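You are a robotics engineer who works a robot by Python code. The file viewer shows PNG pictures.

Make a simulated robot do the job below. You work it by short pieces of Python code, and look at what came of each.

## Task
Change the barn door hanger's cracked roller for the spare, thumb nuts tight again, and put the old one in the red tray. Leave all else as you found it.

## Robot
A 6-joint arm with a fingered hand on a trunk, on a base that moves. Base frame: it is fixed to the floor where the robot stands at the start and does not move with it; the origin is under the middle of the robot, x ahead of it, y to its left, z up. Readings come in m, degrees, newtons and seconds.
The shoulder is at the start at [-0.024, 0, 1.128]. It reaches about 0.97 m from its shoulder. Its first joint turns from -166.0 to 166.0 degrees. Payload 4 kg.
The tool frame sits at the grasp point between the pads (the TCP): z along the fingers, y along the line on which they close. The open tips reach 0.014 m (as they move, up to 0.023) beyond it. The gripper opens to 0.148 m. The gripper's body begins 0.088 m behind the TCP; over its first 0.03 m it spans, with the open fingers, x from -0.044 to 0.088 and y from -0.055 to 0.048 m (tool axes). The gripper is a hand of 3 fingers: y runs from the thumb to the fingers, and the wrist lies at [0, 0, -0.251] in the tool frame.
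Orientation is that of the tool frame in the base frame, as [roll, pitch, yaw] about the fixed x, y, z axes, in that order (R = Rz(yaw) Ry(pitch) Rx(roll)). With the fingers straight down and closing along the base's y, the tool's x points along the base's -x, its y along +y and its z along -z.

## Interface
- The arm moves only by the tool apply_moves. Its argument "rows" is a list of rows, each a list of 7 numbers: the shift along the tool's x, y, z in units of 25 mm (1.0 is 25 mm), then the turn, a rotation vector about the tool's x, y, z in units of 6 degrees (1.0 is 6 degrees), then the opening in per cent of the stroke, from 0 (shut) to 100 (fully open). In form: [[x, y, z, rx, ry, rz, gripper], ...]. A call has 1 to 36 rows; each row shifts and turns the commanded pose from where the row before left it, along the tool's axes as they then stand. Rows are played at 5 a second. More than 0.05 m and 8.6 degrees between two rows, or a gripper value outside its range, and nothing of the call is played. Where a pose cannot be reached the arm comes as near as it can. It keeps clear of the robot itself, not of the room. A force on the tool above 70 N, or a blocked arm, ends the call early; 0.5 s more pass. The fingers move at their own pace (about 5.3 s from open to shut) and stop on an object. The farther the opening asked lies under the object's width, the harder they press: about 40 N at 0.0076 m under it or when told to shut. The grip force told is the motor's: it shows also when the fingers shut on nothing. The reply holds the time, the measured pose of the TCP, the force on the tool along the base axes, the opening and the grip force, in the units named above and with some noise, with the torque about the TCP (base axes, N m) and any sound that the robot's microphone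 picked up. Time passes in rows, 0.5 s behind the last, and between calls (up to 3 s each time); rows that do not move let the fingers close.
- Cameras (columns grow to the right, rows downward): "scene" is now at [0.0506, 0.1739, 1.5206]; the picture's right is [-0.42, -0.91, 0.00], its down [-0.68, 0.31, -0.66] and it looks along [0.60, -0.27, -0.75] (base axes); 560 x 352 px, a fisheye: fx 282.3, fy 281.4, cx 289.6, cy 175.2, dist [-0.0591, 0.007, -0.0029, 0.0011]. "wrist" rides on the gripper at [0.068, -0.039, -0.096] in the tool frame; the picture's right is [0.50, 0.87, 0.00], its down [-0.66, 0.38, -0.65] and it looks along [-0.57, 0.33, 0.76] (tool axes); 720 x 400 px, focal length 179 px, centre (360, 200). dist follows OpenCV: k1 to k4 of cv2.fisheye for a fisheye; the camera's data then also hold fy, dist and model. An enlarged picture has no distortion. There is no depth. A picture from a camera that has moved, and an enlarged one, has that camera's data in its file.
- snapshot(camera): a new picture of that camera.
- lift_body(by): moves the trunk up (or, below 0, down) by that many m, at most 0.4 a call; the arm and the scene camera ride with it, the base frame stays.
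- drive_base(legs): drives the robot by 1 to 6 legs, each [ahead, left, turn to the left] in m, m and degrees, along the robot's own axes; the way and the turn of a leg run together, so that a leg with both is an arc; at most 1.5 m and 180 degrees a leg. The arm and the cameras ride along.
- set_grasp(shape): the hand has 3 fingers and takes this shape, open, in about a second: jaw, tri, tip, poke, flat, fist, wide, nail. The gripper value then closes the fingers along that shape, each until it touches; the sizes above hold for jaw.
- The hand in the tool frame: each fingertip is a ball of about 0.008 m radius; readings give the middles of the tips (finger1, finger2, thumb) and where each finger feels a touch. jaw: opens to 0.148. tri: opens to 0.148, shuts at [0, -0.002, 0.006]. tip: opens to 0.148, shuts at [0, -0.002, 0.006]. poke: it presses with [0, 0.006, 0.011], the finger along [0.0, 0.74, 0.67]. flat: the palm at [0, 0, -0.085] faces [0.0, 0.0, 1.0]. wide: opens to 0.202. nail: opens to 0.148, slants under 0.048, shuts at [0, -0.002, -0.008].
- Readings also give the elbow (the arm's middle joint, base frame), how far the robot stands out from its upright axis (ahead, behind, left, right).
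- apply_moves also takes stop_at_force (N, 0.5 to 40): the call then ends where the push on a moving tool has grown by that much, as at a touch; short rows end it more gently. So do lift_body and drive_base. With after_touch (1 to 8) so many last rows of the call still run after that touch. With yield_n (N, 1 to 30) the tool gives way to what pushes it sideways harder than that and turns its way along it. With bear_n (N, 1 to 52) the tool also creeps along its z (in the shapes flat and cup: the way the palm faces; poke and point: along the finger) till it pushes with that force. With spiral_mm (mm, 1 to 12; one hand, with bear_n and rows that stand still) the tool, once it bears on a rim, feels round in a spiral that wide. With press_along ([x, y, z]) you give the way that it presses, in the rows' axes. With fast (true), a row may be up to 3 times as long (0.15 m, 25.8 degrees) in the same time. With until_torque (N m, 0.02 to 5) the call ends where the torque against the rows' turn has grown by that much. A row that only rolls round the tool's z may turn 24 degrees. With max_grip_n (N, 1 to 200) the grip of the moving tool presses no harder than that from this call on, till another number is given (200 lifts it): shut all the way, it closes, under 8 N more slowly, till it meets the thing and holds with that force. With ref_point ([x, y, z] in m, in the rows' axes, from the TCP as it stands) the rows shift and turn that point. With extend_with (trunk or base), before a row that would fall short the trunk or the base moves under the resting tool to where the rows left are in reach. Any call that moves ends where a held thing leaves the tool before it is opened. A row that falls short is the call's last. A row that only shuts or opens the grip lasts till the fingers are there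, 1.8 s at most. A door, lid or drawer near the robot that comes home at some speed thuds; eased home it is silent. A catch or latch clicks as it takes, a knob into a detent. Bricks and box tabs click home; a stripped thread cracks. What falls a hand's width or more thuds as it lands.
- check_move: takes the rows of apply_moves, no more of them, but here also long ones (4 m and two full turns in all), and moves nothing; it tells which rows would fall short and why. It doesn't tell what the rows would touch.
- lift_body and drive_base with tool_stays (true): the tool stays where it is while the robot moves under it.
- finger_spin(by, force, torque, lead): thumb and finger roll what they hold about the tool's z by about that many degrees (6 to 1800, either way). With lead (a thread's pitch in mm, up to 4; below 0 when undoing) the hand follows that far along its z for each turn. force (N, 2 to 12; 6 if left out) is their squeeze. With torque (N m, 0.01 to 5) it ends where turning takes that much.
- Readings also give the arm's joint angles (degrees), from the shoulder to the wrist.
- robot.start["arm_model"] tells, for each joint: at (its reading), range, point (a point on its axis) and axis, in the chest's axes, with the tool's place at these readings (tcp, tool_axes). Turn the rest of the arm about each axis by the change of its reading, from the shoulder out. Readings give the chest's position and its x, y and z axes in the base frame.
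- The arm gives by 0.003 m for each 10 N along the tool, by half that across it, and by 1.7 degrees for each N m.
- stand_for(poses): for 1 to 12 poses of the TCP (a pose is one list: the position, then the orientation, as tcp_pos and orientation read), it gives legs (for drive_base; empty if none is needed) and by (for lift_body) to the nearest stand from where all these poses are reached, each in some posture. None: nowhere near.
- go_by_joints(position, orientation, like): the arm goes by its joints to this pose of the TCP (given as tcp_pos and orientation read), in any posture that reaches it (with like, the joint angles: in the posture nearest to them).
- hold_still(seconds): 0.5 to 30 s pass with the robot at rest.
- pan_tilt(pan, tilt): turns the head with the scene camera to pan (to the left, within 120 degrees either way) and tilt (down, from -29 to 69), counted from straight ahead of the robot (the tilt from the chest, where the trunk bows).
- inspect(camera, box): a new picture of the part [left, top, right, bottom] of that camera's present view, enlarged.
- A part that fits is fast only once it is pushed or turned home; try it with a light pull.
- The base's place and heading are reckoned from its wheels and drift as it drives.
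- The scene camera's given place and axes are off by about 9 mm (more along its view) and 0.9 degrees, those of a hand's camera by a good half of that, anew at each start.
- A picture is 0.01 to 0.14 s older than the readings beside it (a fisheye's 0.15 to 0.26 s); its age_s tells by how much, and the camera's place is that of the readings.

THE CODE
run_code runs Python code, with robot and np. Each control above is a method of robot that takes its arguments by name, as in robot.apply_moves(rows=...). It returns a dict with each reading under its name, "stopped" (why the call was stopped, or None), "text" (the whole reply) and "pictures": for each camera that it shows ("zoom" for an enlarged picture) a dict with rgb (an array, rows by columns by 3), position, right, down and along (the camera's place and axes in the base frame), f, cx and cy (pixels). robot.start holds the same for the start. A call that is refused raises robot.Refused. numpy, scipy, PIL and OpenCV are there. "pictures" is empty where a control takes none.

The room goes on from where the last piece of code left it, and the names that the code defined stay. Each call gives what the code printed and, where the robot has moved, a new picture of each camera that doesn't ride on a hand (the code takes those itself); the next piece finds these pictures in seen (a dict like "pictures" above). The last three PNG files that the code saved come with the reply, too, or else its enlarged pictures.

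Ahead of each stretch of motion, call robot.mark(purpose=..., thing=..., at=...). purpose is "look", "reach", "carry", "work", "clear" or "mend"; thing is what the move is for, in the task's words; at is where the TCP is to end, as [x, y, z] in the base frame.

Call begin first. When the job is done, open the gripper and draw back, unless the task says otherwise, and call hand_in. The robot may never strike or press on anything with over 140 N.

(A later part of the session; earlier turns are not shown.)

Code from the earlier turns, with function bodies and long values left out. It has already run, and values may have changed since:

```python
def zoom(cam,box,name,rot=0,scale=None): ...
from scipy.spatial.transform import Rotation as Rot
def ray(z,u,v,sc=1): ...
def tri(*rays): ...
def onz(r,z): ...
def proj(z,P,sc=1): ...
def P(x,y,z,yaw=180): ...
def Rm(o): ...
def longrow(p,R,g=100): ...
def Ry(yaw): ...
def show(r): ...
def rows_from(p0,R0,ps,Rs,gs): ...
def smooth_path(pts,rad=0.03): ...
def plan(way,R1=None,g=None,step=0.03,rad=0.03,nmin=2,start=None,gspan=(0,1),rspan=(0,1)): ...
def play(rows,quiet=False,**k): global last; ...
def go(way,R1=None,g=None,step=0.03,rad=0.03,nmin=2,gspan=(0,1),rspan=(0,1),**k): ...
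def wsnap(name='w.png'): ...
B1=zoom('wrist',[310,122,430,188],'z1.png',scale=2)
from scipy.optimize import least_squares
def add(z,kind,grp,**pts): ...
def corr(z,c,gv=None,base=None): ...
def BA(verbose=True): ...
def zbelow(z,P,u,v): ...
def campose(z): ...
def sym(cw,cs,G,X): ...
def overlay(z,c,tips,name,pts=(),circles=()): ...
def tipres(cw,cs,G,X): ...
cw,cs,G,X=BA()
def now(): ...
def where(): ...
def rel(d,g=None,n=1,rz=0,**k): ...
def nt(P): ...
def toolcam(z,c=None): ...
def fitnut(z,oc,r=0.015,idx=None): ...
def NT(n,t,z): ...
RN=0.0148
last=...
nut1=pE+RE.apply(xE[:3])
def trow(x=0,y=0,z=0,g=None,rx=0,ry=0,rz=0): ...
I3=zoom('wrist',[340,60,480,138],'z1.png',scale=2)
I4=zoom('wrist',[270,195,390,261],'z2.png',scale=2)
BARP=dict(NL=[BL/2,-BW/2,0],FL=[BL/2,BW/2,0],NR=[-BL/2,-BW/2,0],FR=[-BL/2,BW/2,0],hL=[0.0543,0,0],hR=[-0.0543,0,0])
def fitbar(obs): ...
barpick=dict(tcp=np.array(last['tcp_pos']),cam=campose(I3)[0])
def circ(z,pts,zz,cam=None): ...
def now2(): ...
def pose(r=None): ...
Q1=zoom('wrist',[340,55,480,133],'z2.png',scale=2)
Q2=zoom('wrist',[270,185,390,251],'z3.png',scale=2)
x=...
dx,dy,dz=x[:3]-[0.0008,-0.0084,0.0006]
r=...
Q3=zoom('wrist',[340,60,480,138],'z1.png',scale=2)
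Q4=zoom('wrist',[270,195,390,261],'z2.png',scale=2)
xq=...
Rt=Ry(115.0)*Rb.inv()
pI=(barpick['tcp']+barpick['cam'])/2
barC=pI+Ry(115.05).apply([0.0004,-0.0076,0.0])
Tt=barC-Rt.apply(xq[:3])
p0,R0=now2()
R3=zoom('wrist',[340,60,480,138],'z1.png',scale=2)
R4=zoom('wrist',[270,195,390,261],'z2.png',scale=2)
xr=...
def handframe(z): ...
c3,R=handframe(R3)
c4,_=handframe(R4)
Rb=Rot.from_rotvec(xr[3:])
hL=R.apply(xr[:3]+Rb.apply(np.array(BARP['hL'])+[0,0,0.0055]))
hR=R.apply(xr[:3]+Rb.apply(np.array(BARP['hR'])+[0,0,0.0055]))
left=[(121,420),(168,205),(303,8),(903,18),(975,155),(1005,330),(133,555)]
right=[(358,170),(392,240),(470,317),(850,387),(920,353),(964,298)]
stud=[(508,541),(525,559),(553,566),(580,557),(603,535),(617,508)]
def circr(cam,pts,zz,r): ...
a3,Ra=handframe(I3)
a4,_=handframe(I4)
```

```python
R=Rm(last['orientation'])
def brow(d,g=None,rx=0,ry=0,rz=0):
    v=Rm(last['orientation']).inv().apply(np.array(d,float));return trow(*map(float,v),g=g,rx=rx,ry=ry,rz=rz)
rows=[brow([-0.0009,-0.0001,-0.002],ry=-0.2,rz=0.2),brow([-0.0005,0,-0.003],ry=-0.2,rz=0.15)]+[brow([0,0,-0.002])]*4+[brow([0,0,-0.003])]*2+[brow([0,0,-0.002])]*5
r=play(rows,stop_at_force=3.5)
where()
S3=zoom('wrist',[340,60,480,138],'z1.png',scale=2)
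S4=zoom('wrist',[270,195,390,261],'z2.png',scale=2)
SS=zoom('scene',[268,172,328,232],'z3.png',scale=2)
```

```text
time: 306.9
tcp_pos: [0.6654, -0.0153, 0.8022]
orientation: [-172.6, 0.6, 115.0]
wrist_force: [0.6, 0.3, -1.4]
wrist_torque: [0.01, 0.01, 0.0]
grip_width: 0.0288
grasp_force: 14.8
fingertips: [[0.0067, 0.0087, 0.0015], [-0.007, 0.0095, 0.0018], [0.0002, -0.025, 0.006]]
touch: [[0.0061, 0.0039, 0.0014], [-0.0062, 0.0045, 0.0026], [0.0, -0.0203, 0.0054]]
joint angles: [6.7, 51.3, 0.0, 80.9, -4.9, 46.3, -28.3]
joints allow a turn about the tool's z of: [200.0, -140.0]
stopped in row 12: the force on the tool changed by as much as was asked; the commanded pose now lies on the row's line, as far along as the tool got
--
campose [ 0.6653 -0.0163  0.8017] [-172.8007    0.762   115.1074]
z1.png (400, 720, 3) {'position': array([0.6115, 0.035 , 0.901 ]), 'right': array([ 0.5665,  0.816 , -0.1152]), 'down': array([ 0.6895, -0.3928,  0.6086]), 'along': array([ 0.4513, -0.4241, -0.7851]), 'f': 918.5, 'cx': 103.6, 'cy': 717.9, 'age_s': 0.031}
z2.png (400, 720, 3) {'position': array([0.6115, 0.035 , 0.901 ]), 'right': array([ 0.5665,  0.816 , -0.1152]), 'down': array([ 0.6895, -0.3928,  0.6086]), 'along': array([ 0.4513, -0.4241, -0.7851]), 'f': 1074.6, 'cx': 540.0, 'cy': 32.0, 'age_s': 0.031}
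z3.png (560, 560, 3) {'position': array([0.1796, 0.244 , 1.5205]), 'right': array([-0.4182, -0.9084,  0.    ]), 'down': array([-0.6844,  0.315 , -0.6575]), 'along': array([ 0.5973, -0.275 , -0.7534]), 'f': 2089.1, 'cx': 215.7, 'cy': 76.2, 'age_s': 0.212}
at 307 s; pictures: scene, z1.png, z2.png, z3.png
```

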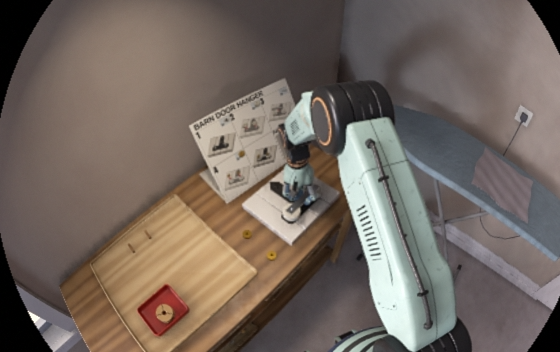

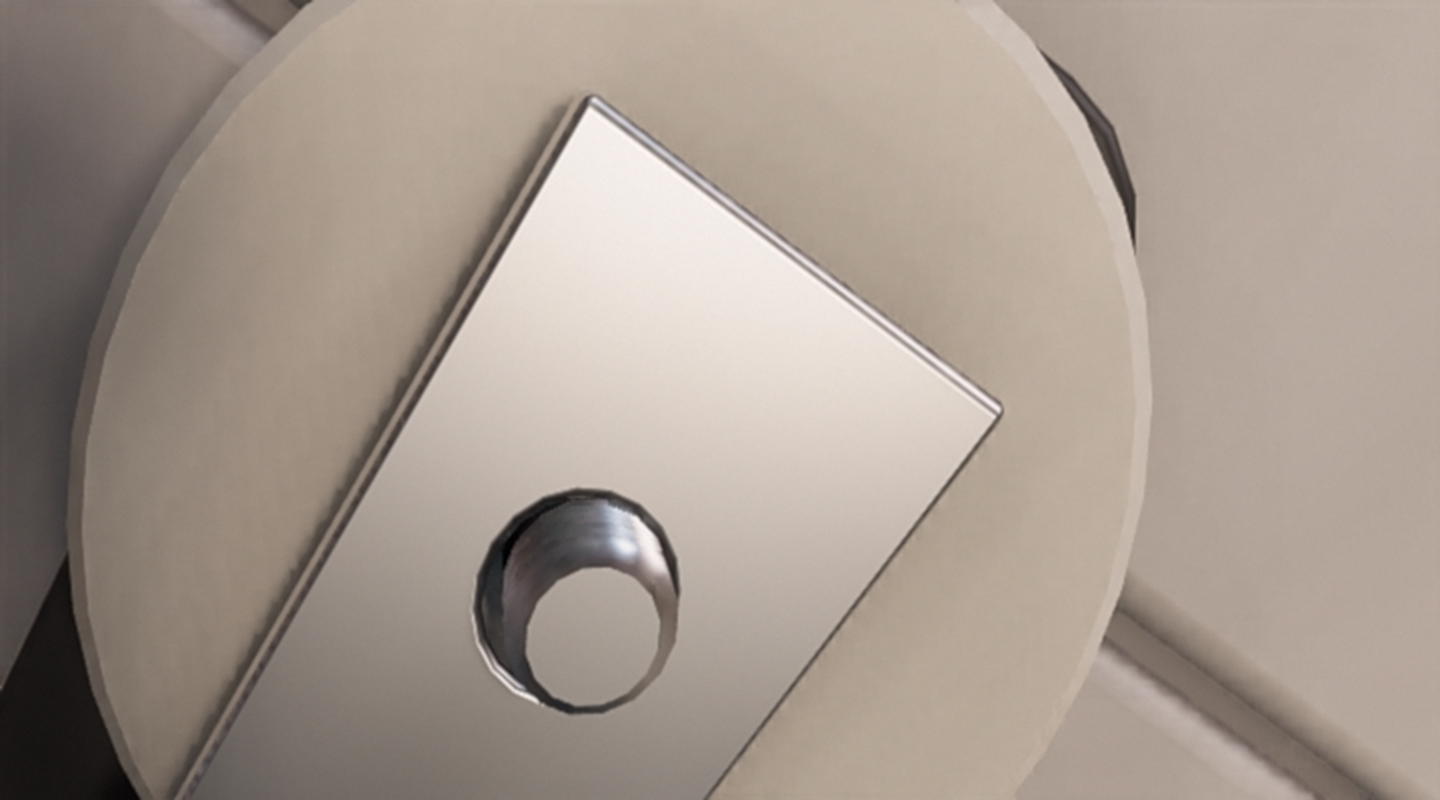

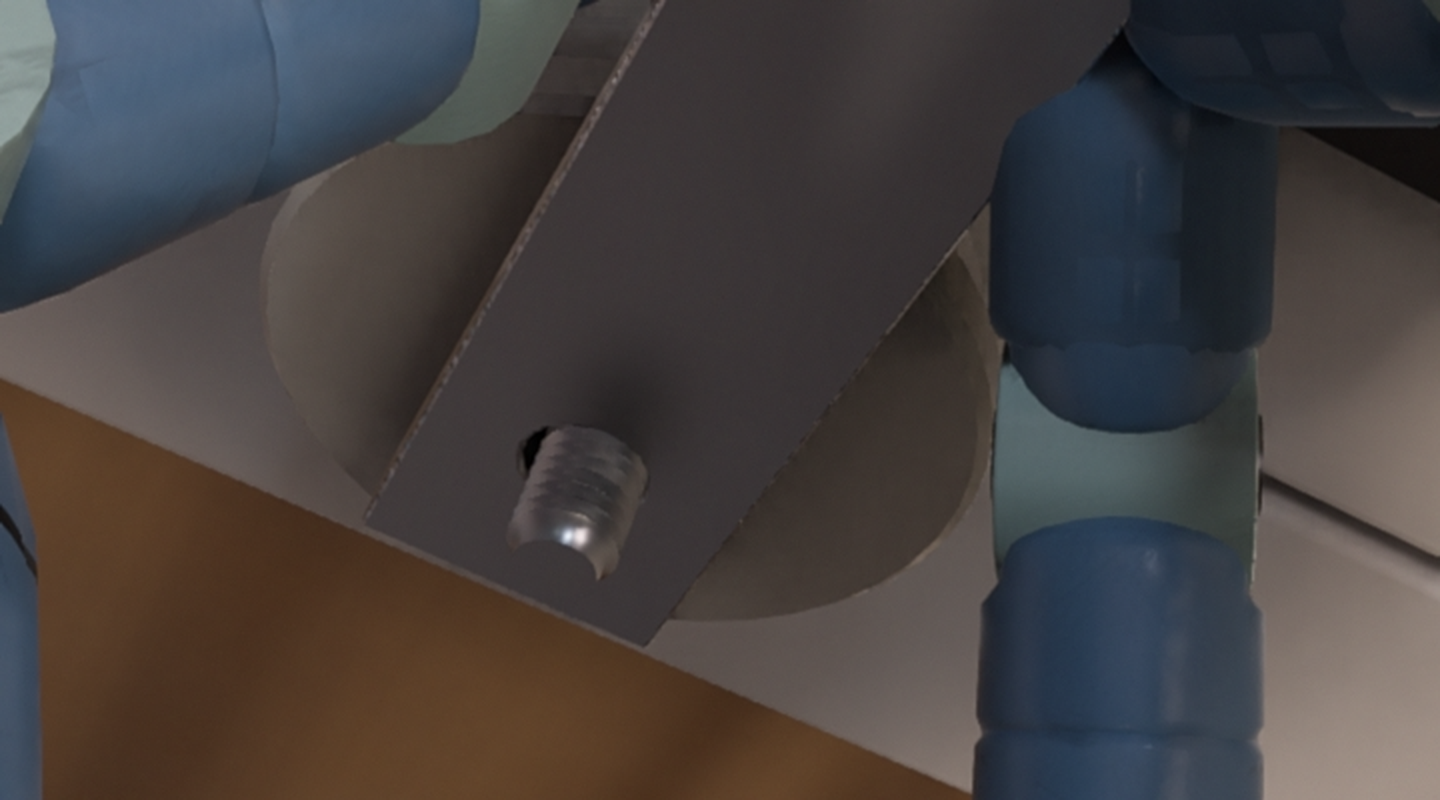

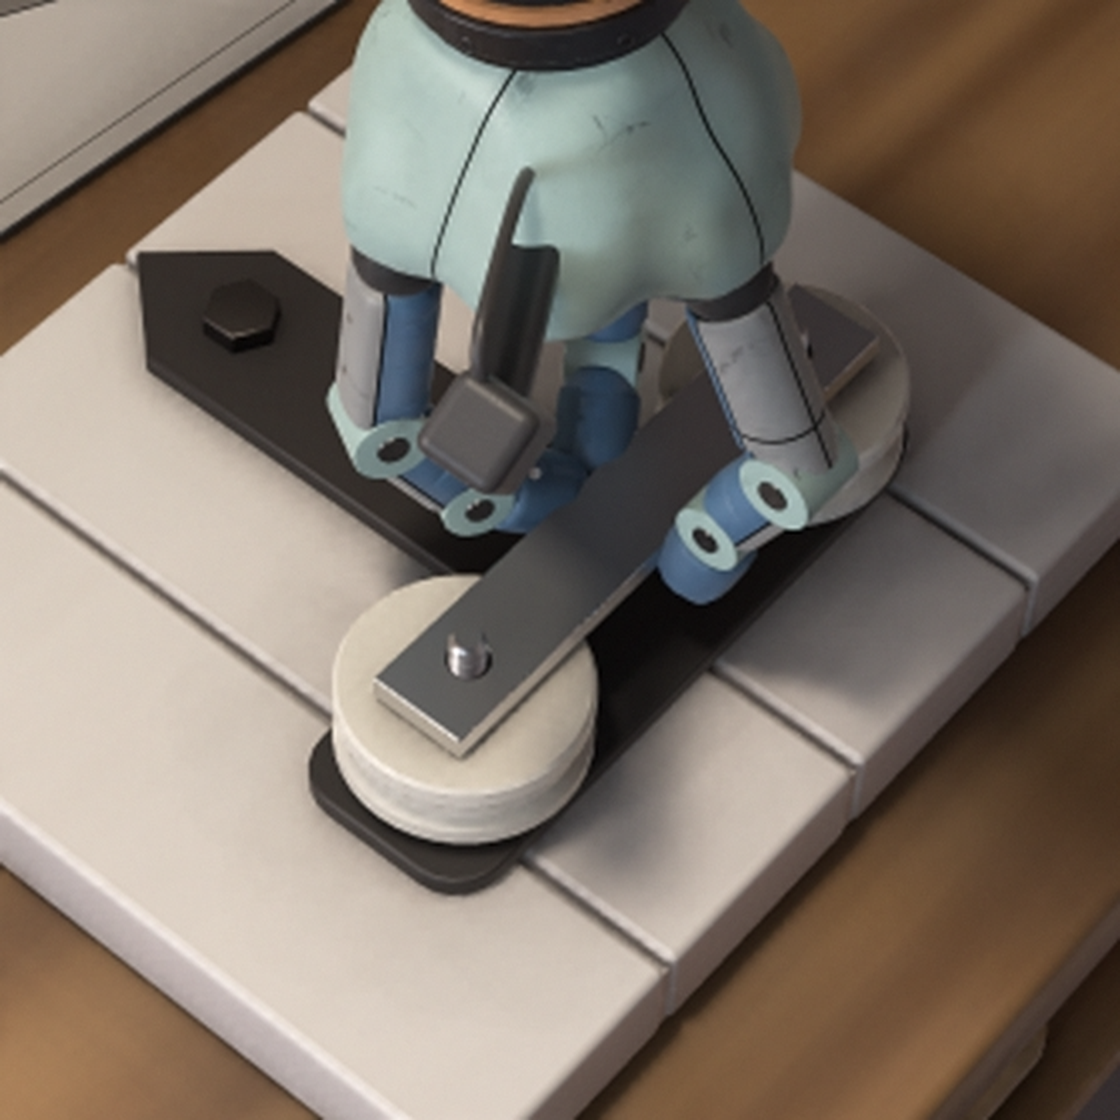

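```python
robot.mark(purpose='clear',thing='keeper bar of the hanger',at=[0.6655,-0.016,0.84])
play([trow(g=27)])
T3=zoom('wrist',[250,80,490,260],'z1.png',scale=2)
tgt=np.array([nut1[0],nut1[1],0.775])
robot.mark(purpose='reach',thing='left thumb nut',at=[nut1[0],nut1[1],0.755])
p0,R0=now2()
go([p0+[0,0,0.05],tgt+[0,0,0.07],tgt],Ry(175),g=30,step=0.024,rad=0.03,rspan=(0.12,0.85),gspan=(0.15,0.3))
where()
T1=zoom('wrist',[290,135,430,213],'z2.png',scale=2)
ST=zoom('scene',[268,172,328,232],'z3.png',scale=2)
```

```text
time: 308.1
tcp_pos: [0.6653, -0.0154, 0.8022]
orientation: [-172.6, 0.6, 115.0]
wrist_force: [0.1, -0.4, -1.2]
mean force: [0.12, -0.01, 0.08]
wrist_torque: [0.02, 0.02, 0.03]
grip_width: 0.0392
grasp_force: 0.1
fingertips: [[0.0208, 0.0132, 0.0043], [-0.0207, 0.0128, 0.0046], [0.0, -0.028, 0.0058]]
joint angles: [6.7, 51.3, 0.0, 80.9, -4.9, 46.3, -28.3]
joints allow a turn about the tool's z of: [200.0, -140.0]
--
z1.png (400, 720, 3) {'position': array([0.6114, 0.0349, 0.901 ]), 'right': array([ 0.5665,  0.816 , -0.1152]), 'down': array([ 0.6895, -0.3928,  0.6085]), 'along': array([ 0.4513, -0.4241, -0.7851]), 'f': 398.0, 'cx': 337.8, 'cy': 266.7, 'age_s': 0.047}
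time: 311.9
tcp_pos: [0.5363, 0.14, 0.7748]
orientation: [180.0, 0.3, 174.7]
wrist_force: [0.2, 0.0, 0.5]
wrist_torque: [0.03, 0.01, -0.02]
grip_width: 0.0451
grasp_force: 0.1
fingertips: [[0.0256, 0.0143, 0.0064], [-0.0258, 0.0159, 0.0057], [-0.0005, -0.0296, 0.0055]]
joint angles: [-9.1, 41.2, 0.0, 115.8, -4.5, 15.5, -71.4]
joints allow a turn about the tool's z of: [240.0, -100.0]
--
campose [0.5369 0.1408 0.7736] [179.8811   0.3331 174.7538]
z2.png (400, 720, 3) {'position': array([0.465 , 0.1077, 0.8691]), 'right': array([-0.4187,  0.9081, -0.0011]), 'down': array([0.6842, 0.3163, 0.657 ]), 'along': array([ 0.5971,  0.2744, -0.7538]), 'f': 918.5, 'cx': 360.0, 'cy': 333.3, 'age_s': 0.047}
z3.png (560, 560, 3) {'position': array([0.1798, 0.244 , 1.5206]), 'right': array([-0.4182, -0.9084,  0.    ]), 'down': array([-0.6845,  0.3151, -0.6574]), 'along': array([ 0.5972, -0.2749, -0.7535]), 'f': 2089.1, 'cx': 215.7, 'cy': 76.2, 'age_s': 0.228}
at 312 s; pictures: scene, z1.png, z2.png, z3.png
```

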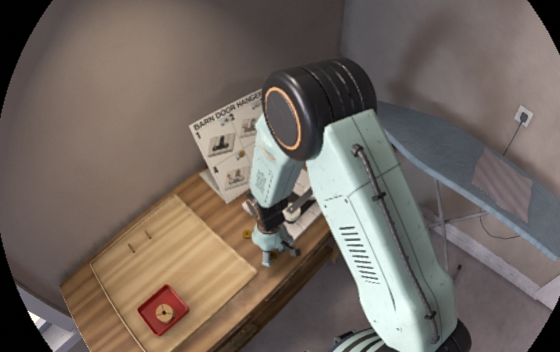

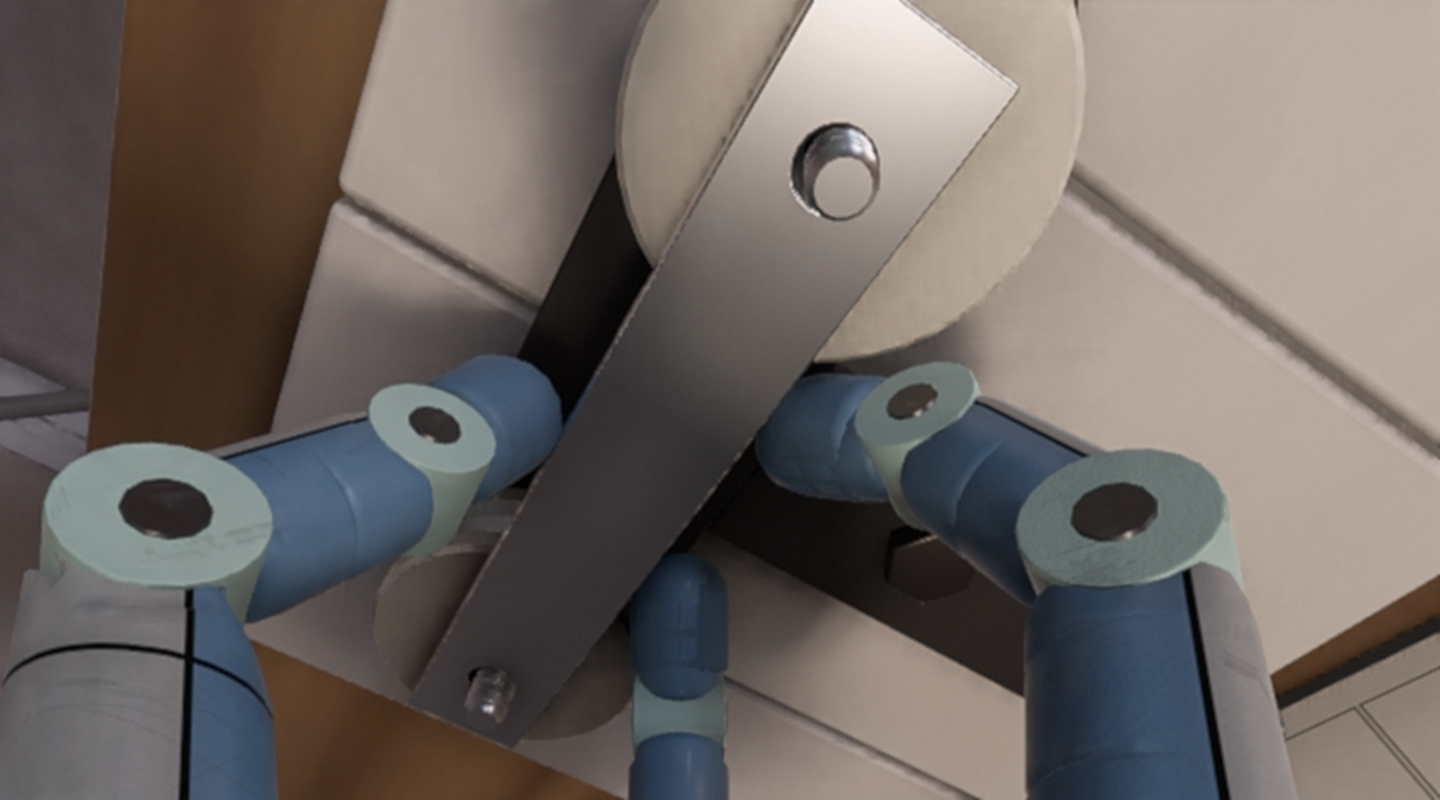

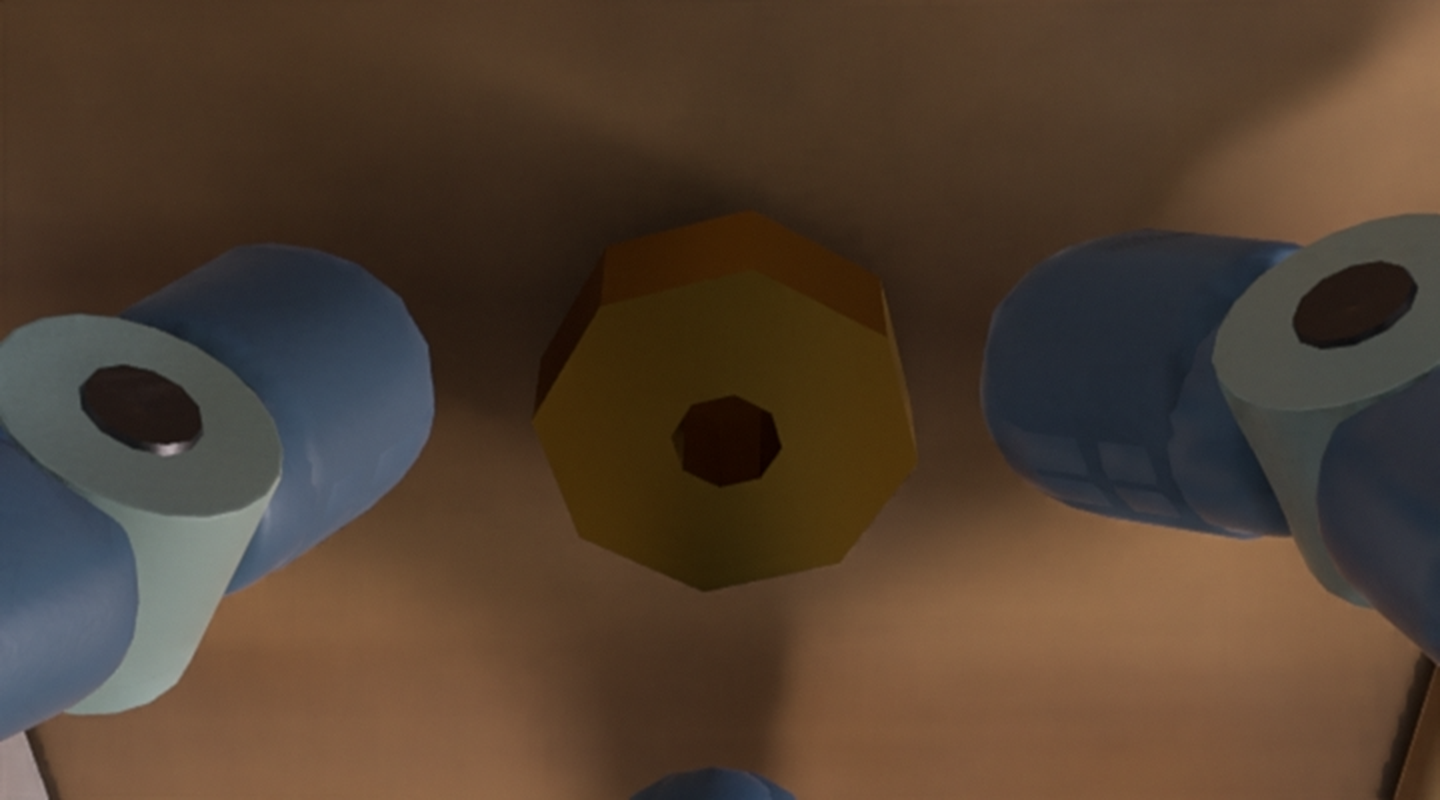

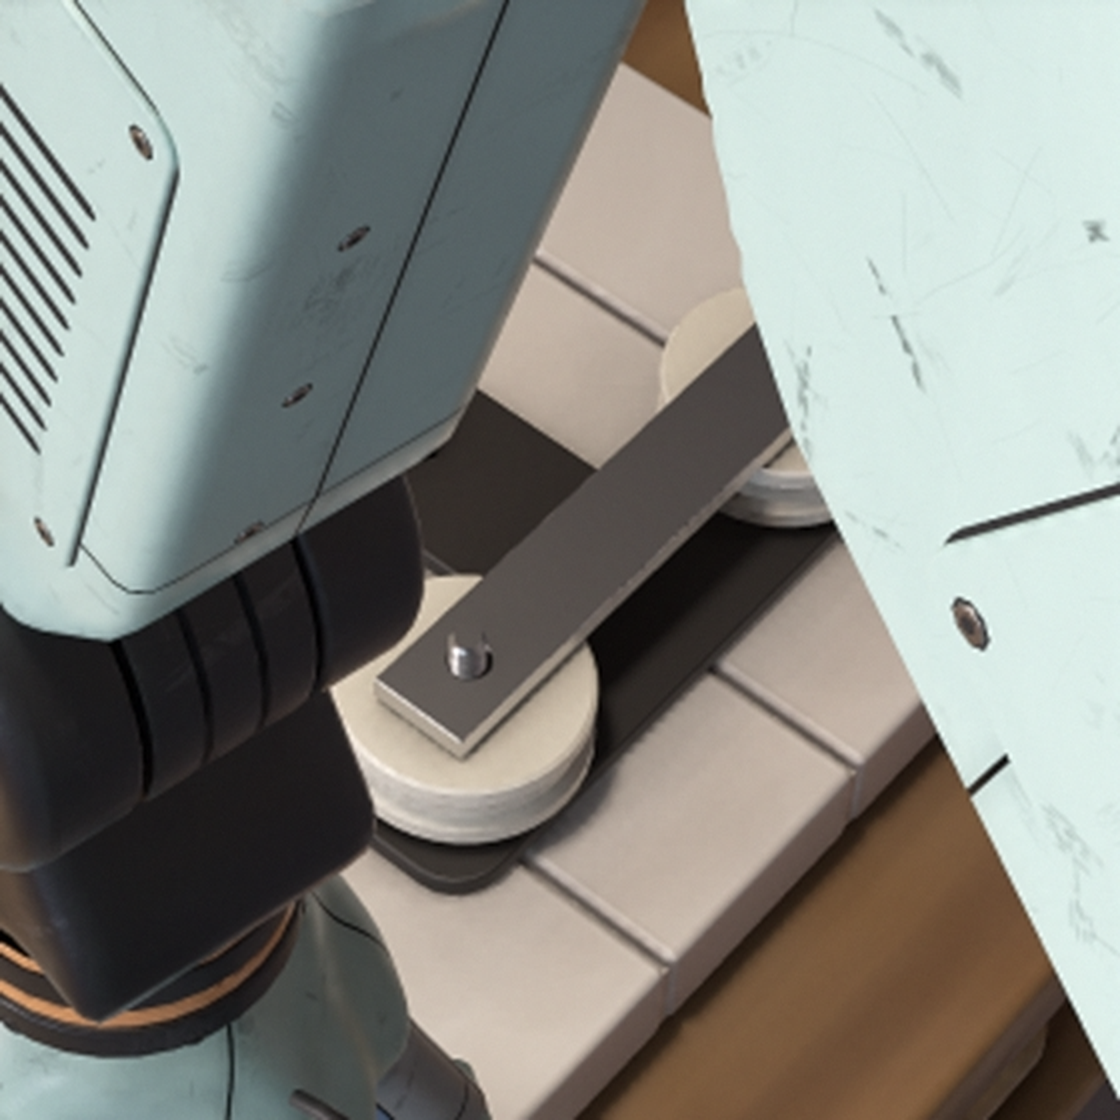

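```python
x=fitnut(T1,[(753,269),(887,337),(918,460),(841,563),(705,592),(580,537),(533,421),(601,306)],r=RN)
dx,dy,dz=x[:3]-[0,0,0.0024];print(dx,dy,dz)
r=play([trow(dx*.6,dy*.6,dz*.24,ry=0.15),trow(dx*.4,dy*.4,dz*.32,ry=0.1),trow(0,0,dz*.27),trow(0,0,dz*.17)],stop_at_force=3)
where()
T2=zoom('wrist',[290,150,430,228],'z1.png',scale=2)
if not r['stopped'] and 'touch' not in r['text']:
    r=play([trow(g=0),trow(g=0),trow(g=0)],max_grip_n=12)
    where()
    T4=zoom('wrist',[290,150,430,228],'z2.png',scale=2)
```

```text
nut top in tool [0.0018 0.0008 0.0204] ang 22.5 tilt [-0.1344  0.2279] rms 0.4
0.0017784453908612173 0.0007955467738894701 0.01800637044048106
time: 313.1
tcp_pos: [0.5344, 0.1413, 0.7566]
orientation: [179.8, -0.3, 174.7]
wrist_force: [0.5, 0.2, -0.7]
wrist_torque: [-0.04, -0.01, 0.02]
grip_width: 0.0451
grasp_force: 0.1
fingertips: [[0.0256, 0.0143, 0.0064], [-0.0258, 0.0159, 0.0057], [-0.0005, -0.0296, 0.0055]]
joint angles: [-9.1, 43.7, 0.0, 115.0, -3.9, 14.2, -72.0]
joints allow a turn about the tool's z of: [240.0, -100.0]
--
campose [0.5335 0.1412 0.7574] [179.7673  -0.22   174.782 ]
z1.png (400, 720, 3) {'position': array([0.4625, 0.1078, 0.8535]), 'right': array([-0.4191,  0.9079,  0.0054]), 'down': array([0.6903, 0.3148, 0.6515]), 'along': array([ 0.5898,  0.2769, -0.7586]), 'f': 918.5, 'cx': 360.0, 'cy': 256.4, 'age_s': 0.027}
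time: 314.8
tcp_pos: [0.5343, 0.1413, 0.7565]
orientation: [179.8, -0.3, 174.7]
wrist_force: [0.4, 0.2, -0.3]
mean force: [-0.02, -0.13, 0.01]
wrist_torque: [-0.01, -0.01, 0.0]
grip_width: 0.0247
grasp_force: 11.8
fingertips: [[0.0166, 0.0097, 0.0054], [-0.0184, 0.0103, 0.0052], [0.0006, -0.0181, 0.0061]]
touch: [[0.013, 0.007, 0.0051], [-0.0137, 0.0063, 0.0049], [-0.0001, -0.0131, 0.0057]]
joint angles: [-9.1, 43.7, 0.0, 115.0, -3.9, 14.2, -72.0]
joints allow a turn about the tool's z of: [240.0, -100.0]
--
campose [0.5334 0.1413 0.7574] [179.7673  -0.22   174.782 ]
z2.png (400, 720, 3) {'position': array([0.4624, 0.1079, 0.8535]), 'right': array([-0.4191,  0.9079,  0.0054]), 'down': array([0.6903, 0.3148, 0.6515]), 'along': array([ 0.5898,  0.2769, -0.7586]), 'f': 918.5, 'cx': 360.0, 'cy': 256.4, 'age_s': 0.043}
at 315 s; pictures: scene, z1.png, z2.png
```

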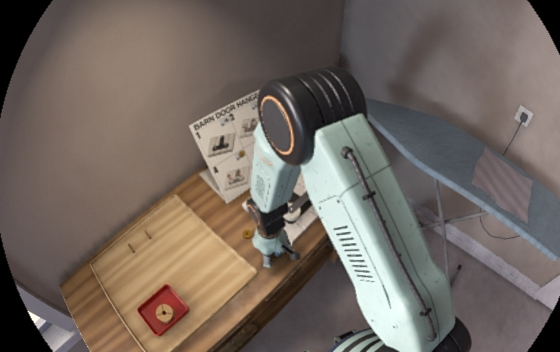

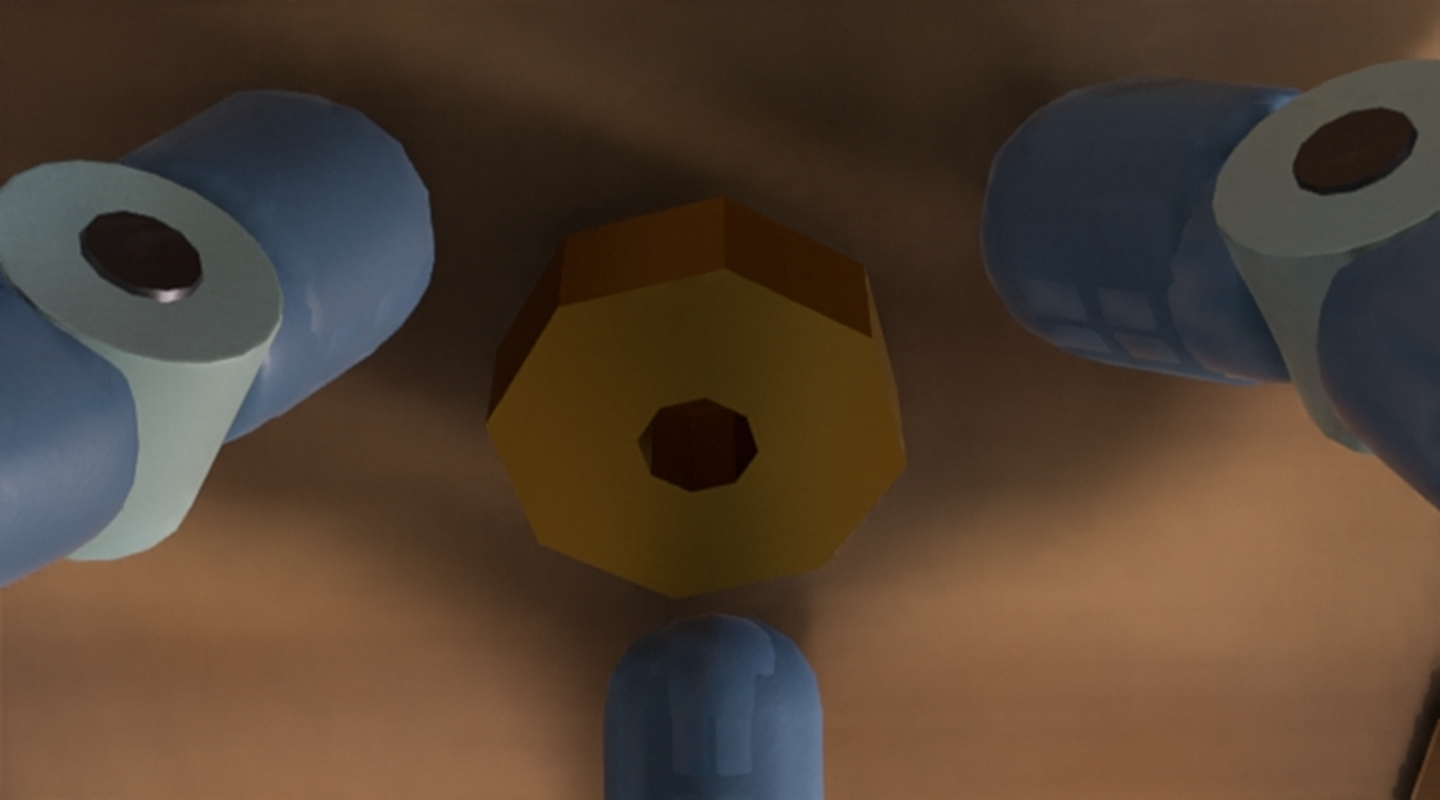

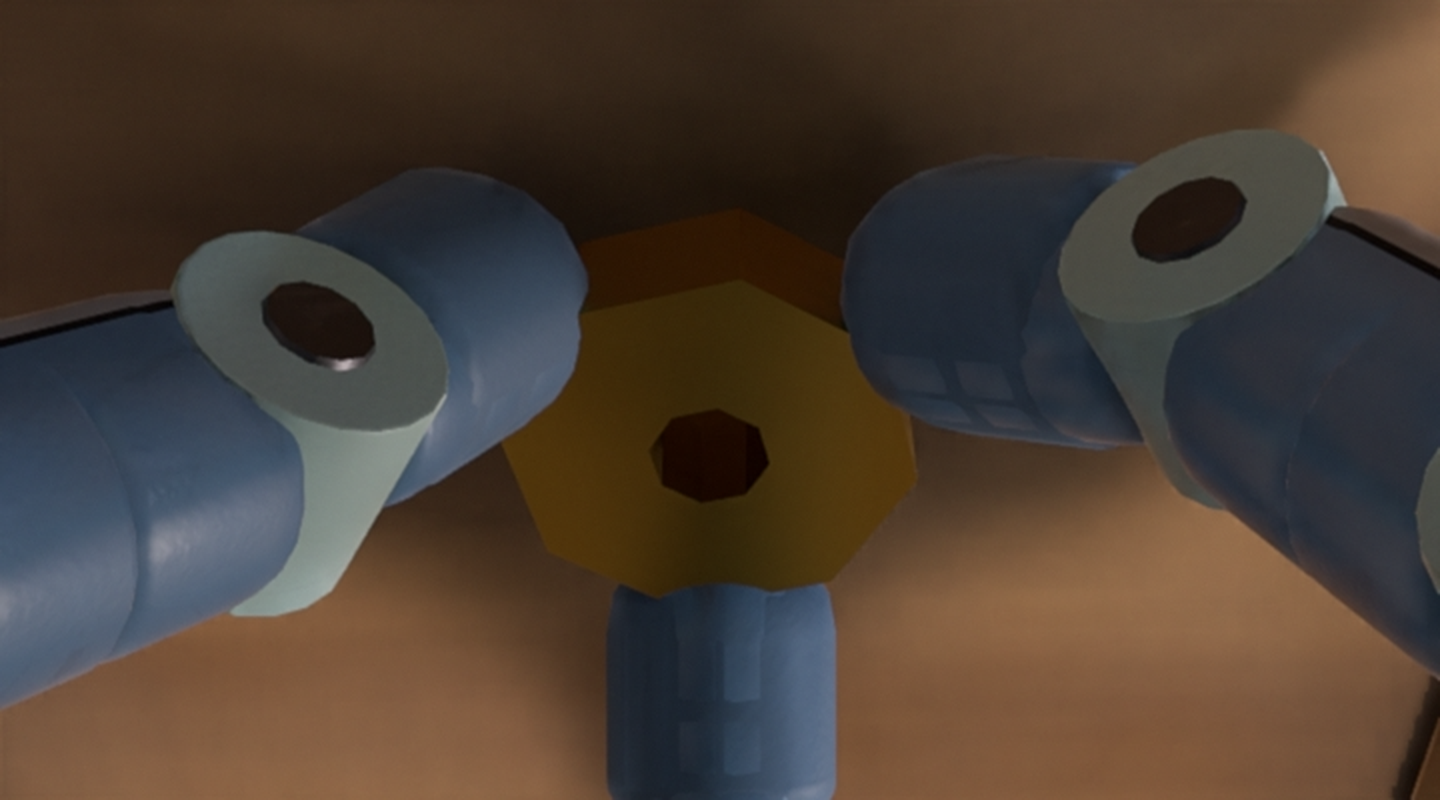

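```python
SL=np.array([0.6350,0.0300])
tgt=np.r_[SL,0.851]
robot.mark(purpose='carry',thing='left thumb nut',at=[*SL,0.825])
p0,R0=now2()
go([p0+[0,0,0.09],tgt+[0,0,0.018],tgt],Ry(175),step=0.022,rad=0.04)
where()
U1=zoom('wrist',[300,130,420,216],'z1.png',scale=2)
U2=zoom('wrist',[290,150,430,228],'z2.png',scale=2)
U3=zoom('wrist',[300,122,420,188],'z3.png',scale=2)
```

```text
time: 318.3
tcp_pos: [0.6347, 0.0315, 0.8514]
orientation: [179.9, 0.3, 175.1]
wrist_force: [-0.3, 0.8, -0.5]
wrist_torque: [-0.02, 0.01, 0.01]
grip_width: 0.0247
grasp_force: 11.8
fingertips: [[0.0166, 0.0097, 0.0054], [-0.0184, 0.0103, 0.0052], [0.0006, -0.0181, 0.0061]]
touch: [[0.013, 0.0076, 0.005], [-0.0137, 0.0071, 0.0053], [0.0001, -0.0133, 0.0065]]
joint angles: [4.2, 38.7, 0.0, 97.9, 1.1, 35.7, -90.4]
joints allow a turn about the tool's z of: [260.0, -80.0]
--
campose [0.6352 0.0318 0.8517] [179.8408   0.4334 175.2126]
z1.png (400, 720, 3) {'position': array([ 0.5634, -0.0019,  0.9471]), 'right': array([-0.426 ,  0.9048, -0.0014]), 'down': array([0.6805, 0.3214, 0.6585]), 'along': array([ 0.5962,  0.2796, -0.7526]), 'f': 833.1, 'cx': 360.0, 'cy': 325.6, 'age_s': 0.029}
z2.png (400, 720, 3) {'position': array([ 0.5634, -0.0019,  0.9471]), 'right': array([-0.426 ,  0.9048, -0.0014]), 'down': array([0.6805, 0.3214, 0.6585]), 'along': array([ 0.5962,  0.2796, -0.7526]), 'f': 918.5, 'cx': 360.0, 'cy': 256.4, 'age_s': 0.029}
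z3.png (400, 720, 3) {'position': array([ 0.5634, -0.0019,  0.9471]), 'right': array([-0.426 ,  0.9048, -0.0014]), 'down': array([0.6805, 0.3214, 0.6585]), 'along': array([ 0.5962,  0.2796, -0.7526]), 'f': 1074.6, 'cx': 360.0, 'cy': 470.0, 'age_s': 0.029}
at 318 s; pictures: scene, z1.png, z2.png, z3.png
```

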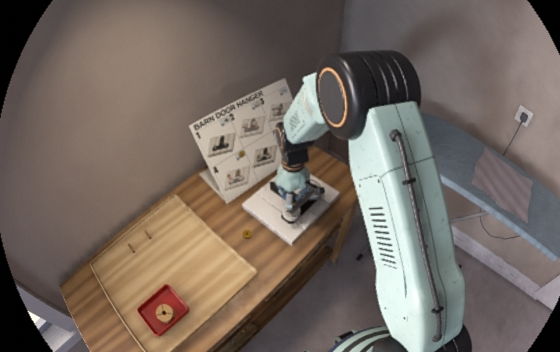

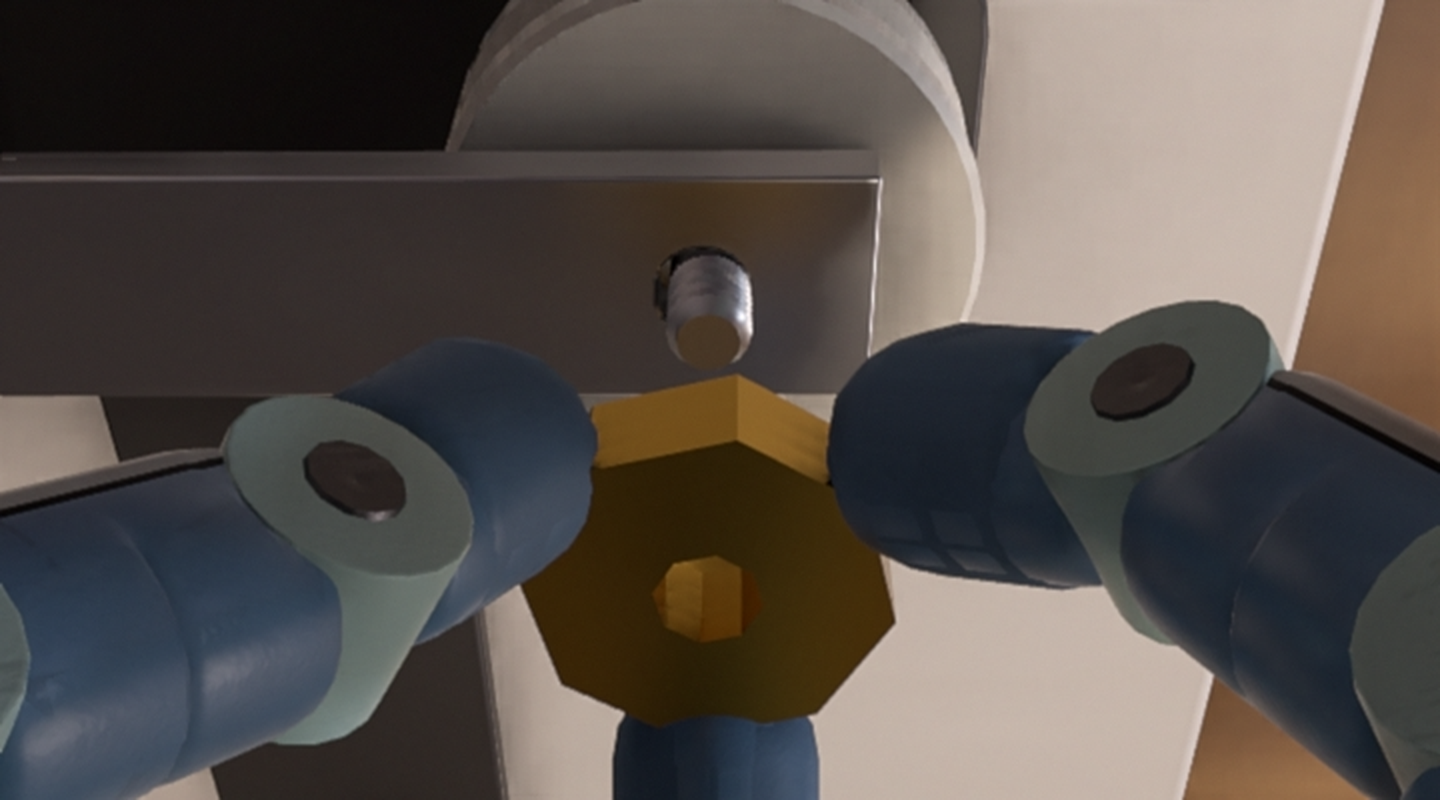

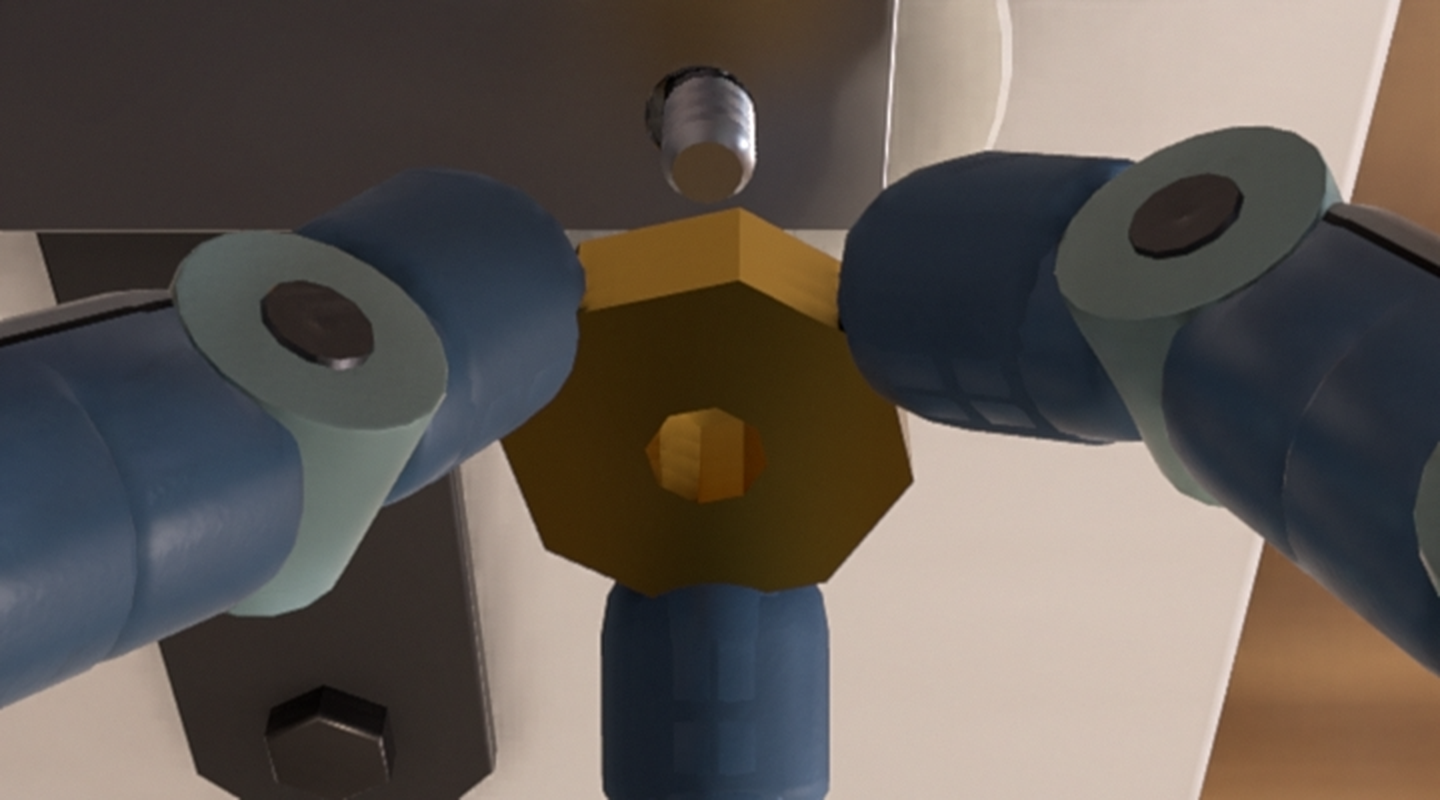

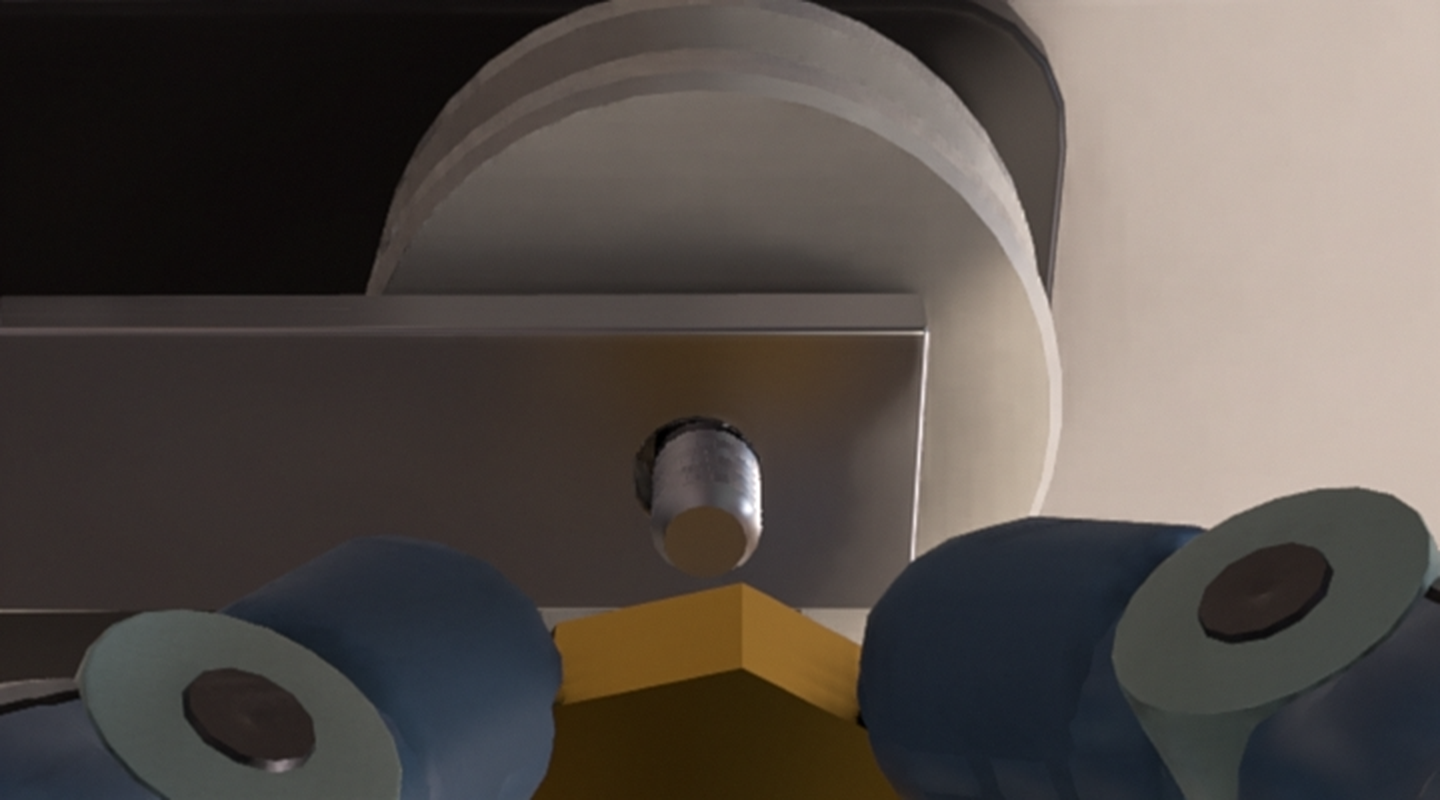

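```python
xu=fitnut(U2,[(740,281),(914,480),(827,580),(545,548)],r=RN,idx=[0,2,3,5])
c3,R=handframe(U3)
tc=toolcam(U2);print('hole px',proj(tc,xu[:3],2))
Rn=Rot.from_rotvec([xu[4],xu[5],0])
v0=xu[:3]+Rn.apply([RN*np.cos(xu[3]),RN*np.sin(xu[3]),0.009]);print('lower vertex px',proj(tc,v0,2),'seen (740,208)')
nb=R.apply(xu[:3]+Rn.apply([0,0,0.0136]));print('nut bottom',nb)
rol=[(715,91),(560,120),(440,207),(385,290),(880,135),(1000,245),(1049,390),(1035,500)]
for zz in (-0.054,-0.055,-0.056,-0.057): print(zz,circ(None,rol,zz,c3),onz(ray(c3,704,540,2),zz+0.016))
# consistency of the two sizes, on the first close picture
xb1=fitnut(B1,[(664,465),(796,475),(872,567),(855,673),(750,740),(627,729),(550,646),(560,536)],r=RN)
cb,RB=handframe(B1);nb1=RB.apply(xb1[:3]);print(nb1)
for dz in (0.020,0.021,0.022): print(circ(None,[(715,219),(540,275),(422,470),(975,450),(885,277),(450,595),(930,612)],nb1[2]-dz,cb))
```

```text
nut top in tool [-0.0011  0.0007  0.0031] ang 24.1 tilt [-0.1593  0.535 ] rms 0.2
hole px [707.2048 455.6028]
lower vertex px [739.5145 206.7177] seen (740,208)
nut bottom [ 0.0011  0.0007 -0.0167]
-0.054 (array([-0.0002, -0.0001]), np.float64(0.0264), np.float64(5e-05)) [-0.0006 -0.0004 -0.038 ]
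-0.055 (array([0.0003, 0.0001]), np.float64(0.0266), np.float64(5e-05)) [-0.     -0.0002 -0.039 ]
-0.056 (array([0.0008, 0.0003]), np.float64(0.0268), np.float64(5e-05)) [ 0.0005  0.0001 -0.04  ]
-0.057 (array([0.0013, 0.0005]), np.float64(0.0269), np.float64(5e-05)) [ 0.0011  0.0003 -0.041 ]
nut top in tool [-0.0139  0.0201  0.0658] ang 43.6 tilt [-0.8776  0.8128] rms 1.5
[ 0.024  -0.0042 -0.0658]
(array([ 0.0238, -0.0041]), np.float64(0.0265), np.float64(0.00023))
(array([ 0.0243, -0.0044]), np.float64(0.0267), np.float64(0.00023))
(array([ 0.0248, -0.0047]), np.float64(0.0268), np.float64(0.00024))
at 318 s; pictures: none, as the robot has not moved
```

```python
rows=[brow([-0.0003,-0.0004,-0.004],ry=0.1)]+[brow([0,0,-0.005])]*3+[brow([0,0,-0.002])]*2+[brow([0,0,-0.0013])]*6
r=play(rows,stop_at_force=3.0)
where()
U4=zoom('wrist',[290,150,430,228],'z1.png',scale=2)
U5=zoom('wrist',[300,135,420,201],'z2.png',scale=2)
```

```text
time: 320.3
tcp_pos: [0.6344, 0.0307, 0.8306]
orientation: [179.9, 0.3, 175.1]
wrist_force: [0.1, 0.1, 1.2]
wrist_torque: [0.0, -0.01, 0.04]
grip_width: 0.0253
grasp_force: 12.2
fingertips: [[0.0167, 0.0091, 0.0053], [-0.0177, 0.0091, 0.0047], [0.0003, -0.0187, 0.0058]]
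touch: [[0.0119, 0.0068, 0.0048], [-0.014, 0.0066, 0.0054], [0.0, -0.0136, 0.0056]]
joint angles: [4.2, 41.3, 0.0, 97.5, 1.1, 33.5, -90.4]
joints allow a turn about the tool's z of: [260.0, -80.0]
stopped in row 8: the force on the tool changed by as much as was asked; the commanded pose now lies on the row's line, as far along as the tool got
--
campose [0.6349 0.0308 0.8308] [179.9051   0.3075 175.2318]
z1.png (400, 720, 3) {'position': array([ 0.5633, -0.0028,  0.9264]), 'right': array([-0.4263,  0.9046, -0.0013]), 'down': array([0.6819, 0.3222, 0.6566]), 'along': array([ 0.5944,  0.2791, -0.7542]), 'f': 918.5, 'cx': 360.0, 'cy': 256.4, 'age_s': 0.046}
z2.png (400, 720, 3) {'position': array([ 0.5633, -0.0028,  0.9264]), 'right': array([-0.4263,  0.9046, -0.0013]), 'down': array([0.6819, 0.3222, 0.6566]), 'along': array([ 0.5944,  0.2791, -0.7542]), 'f': 1074.6, 'cx': 360.0, 'cy': 392.0, 'age_s': 0.046}
at 320 s; pictures: scene, z1.png, z2.png
```

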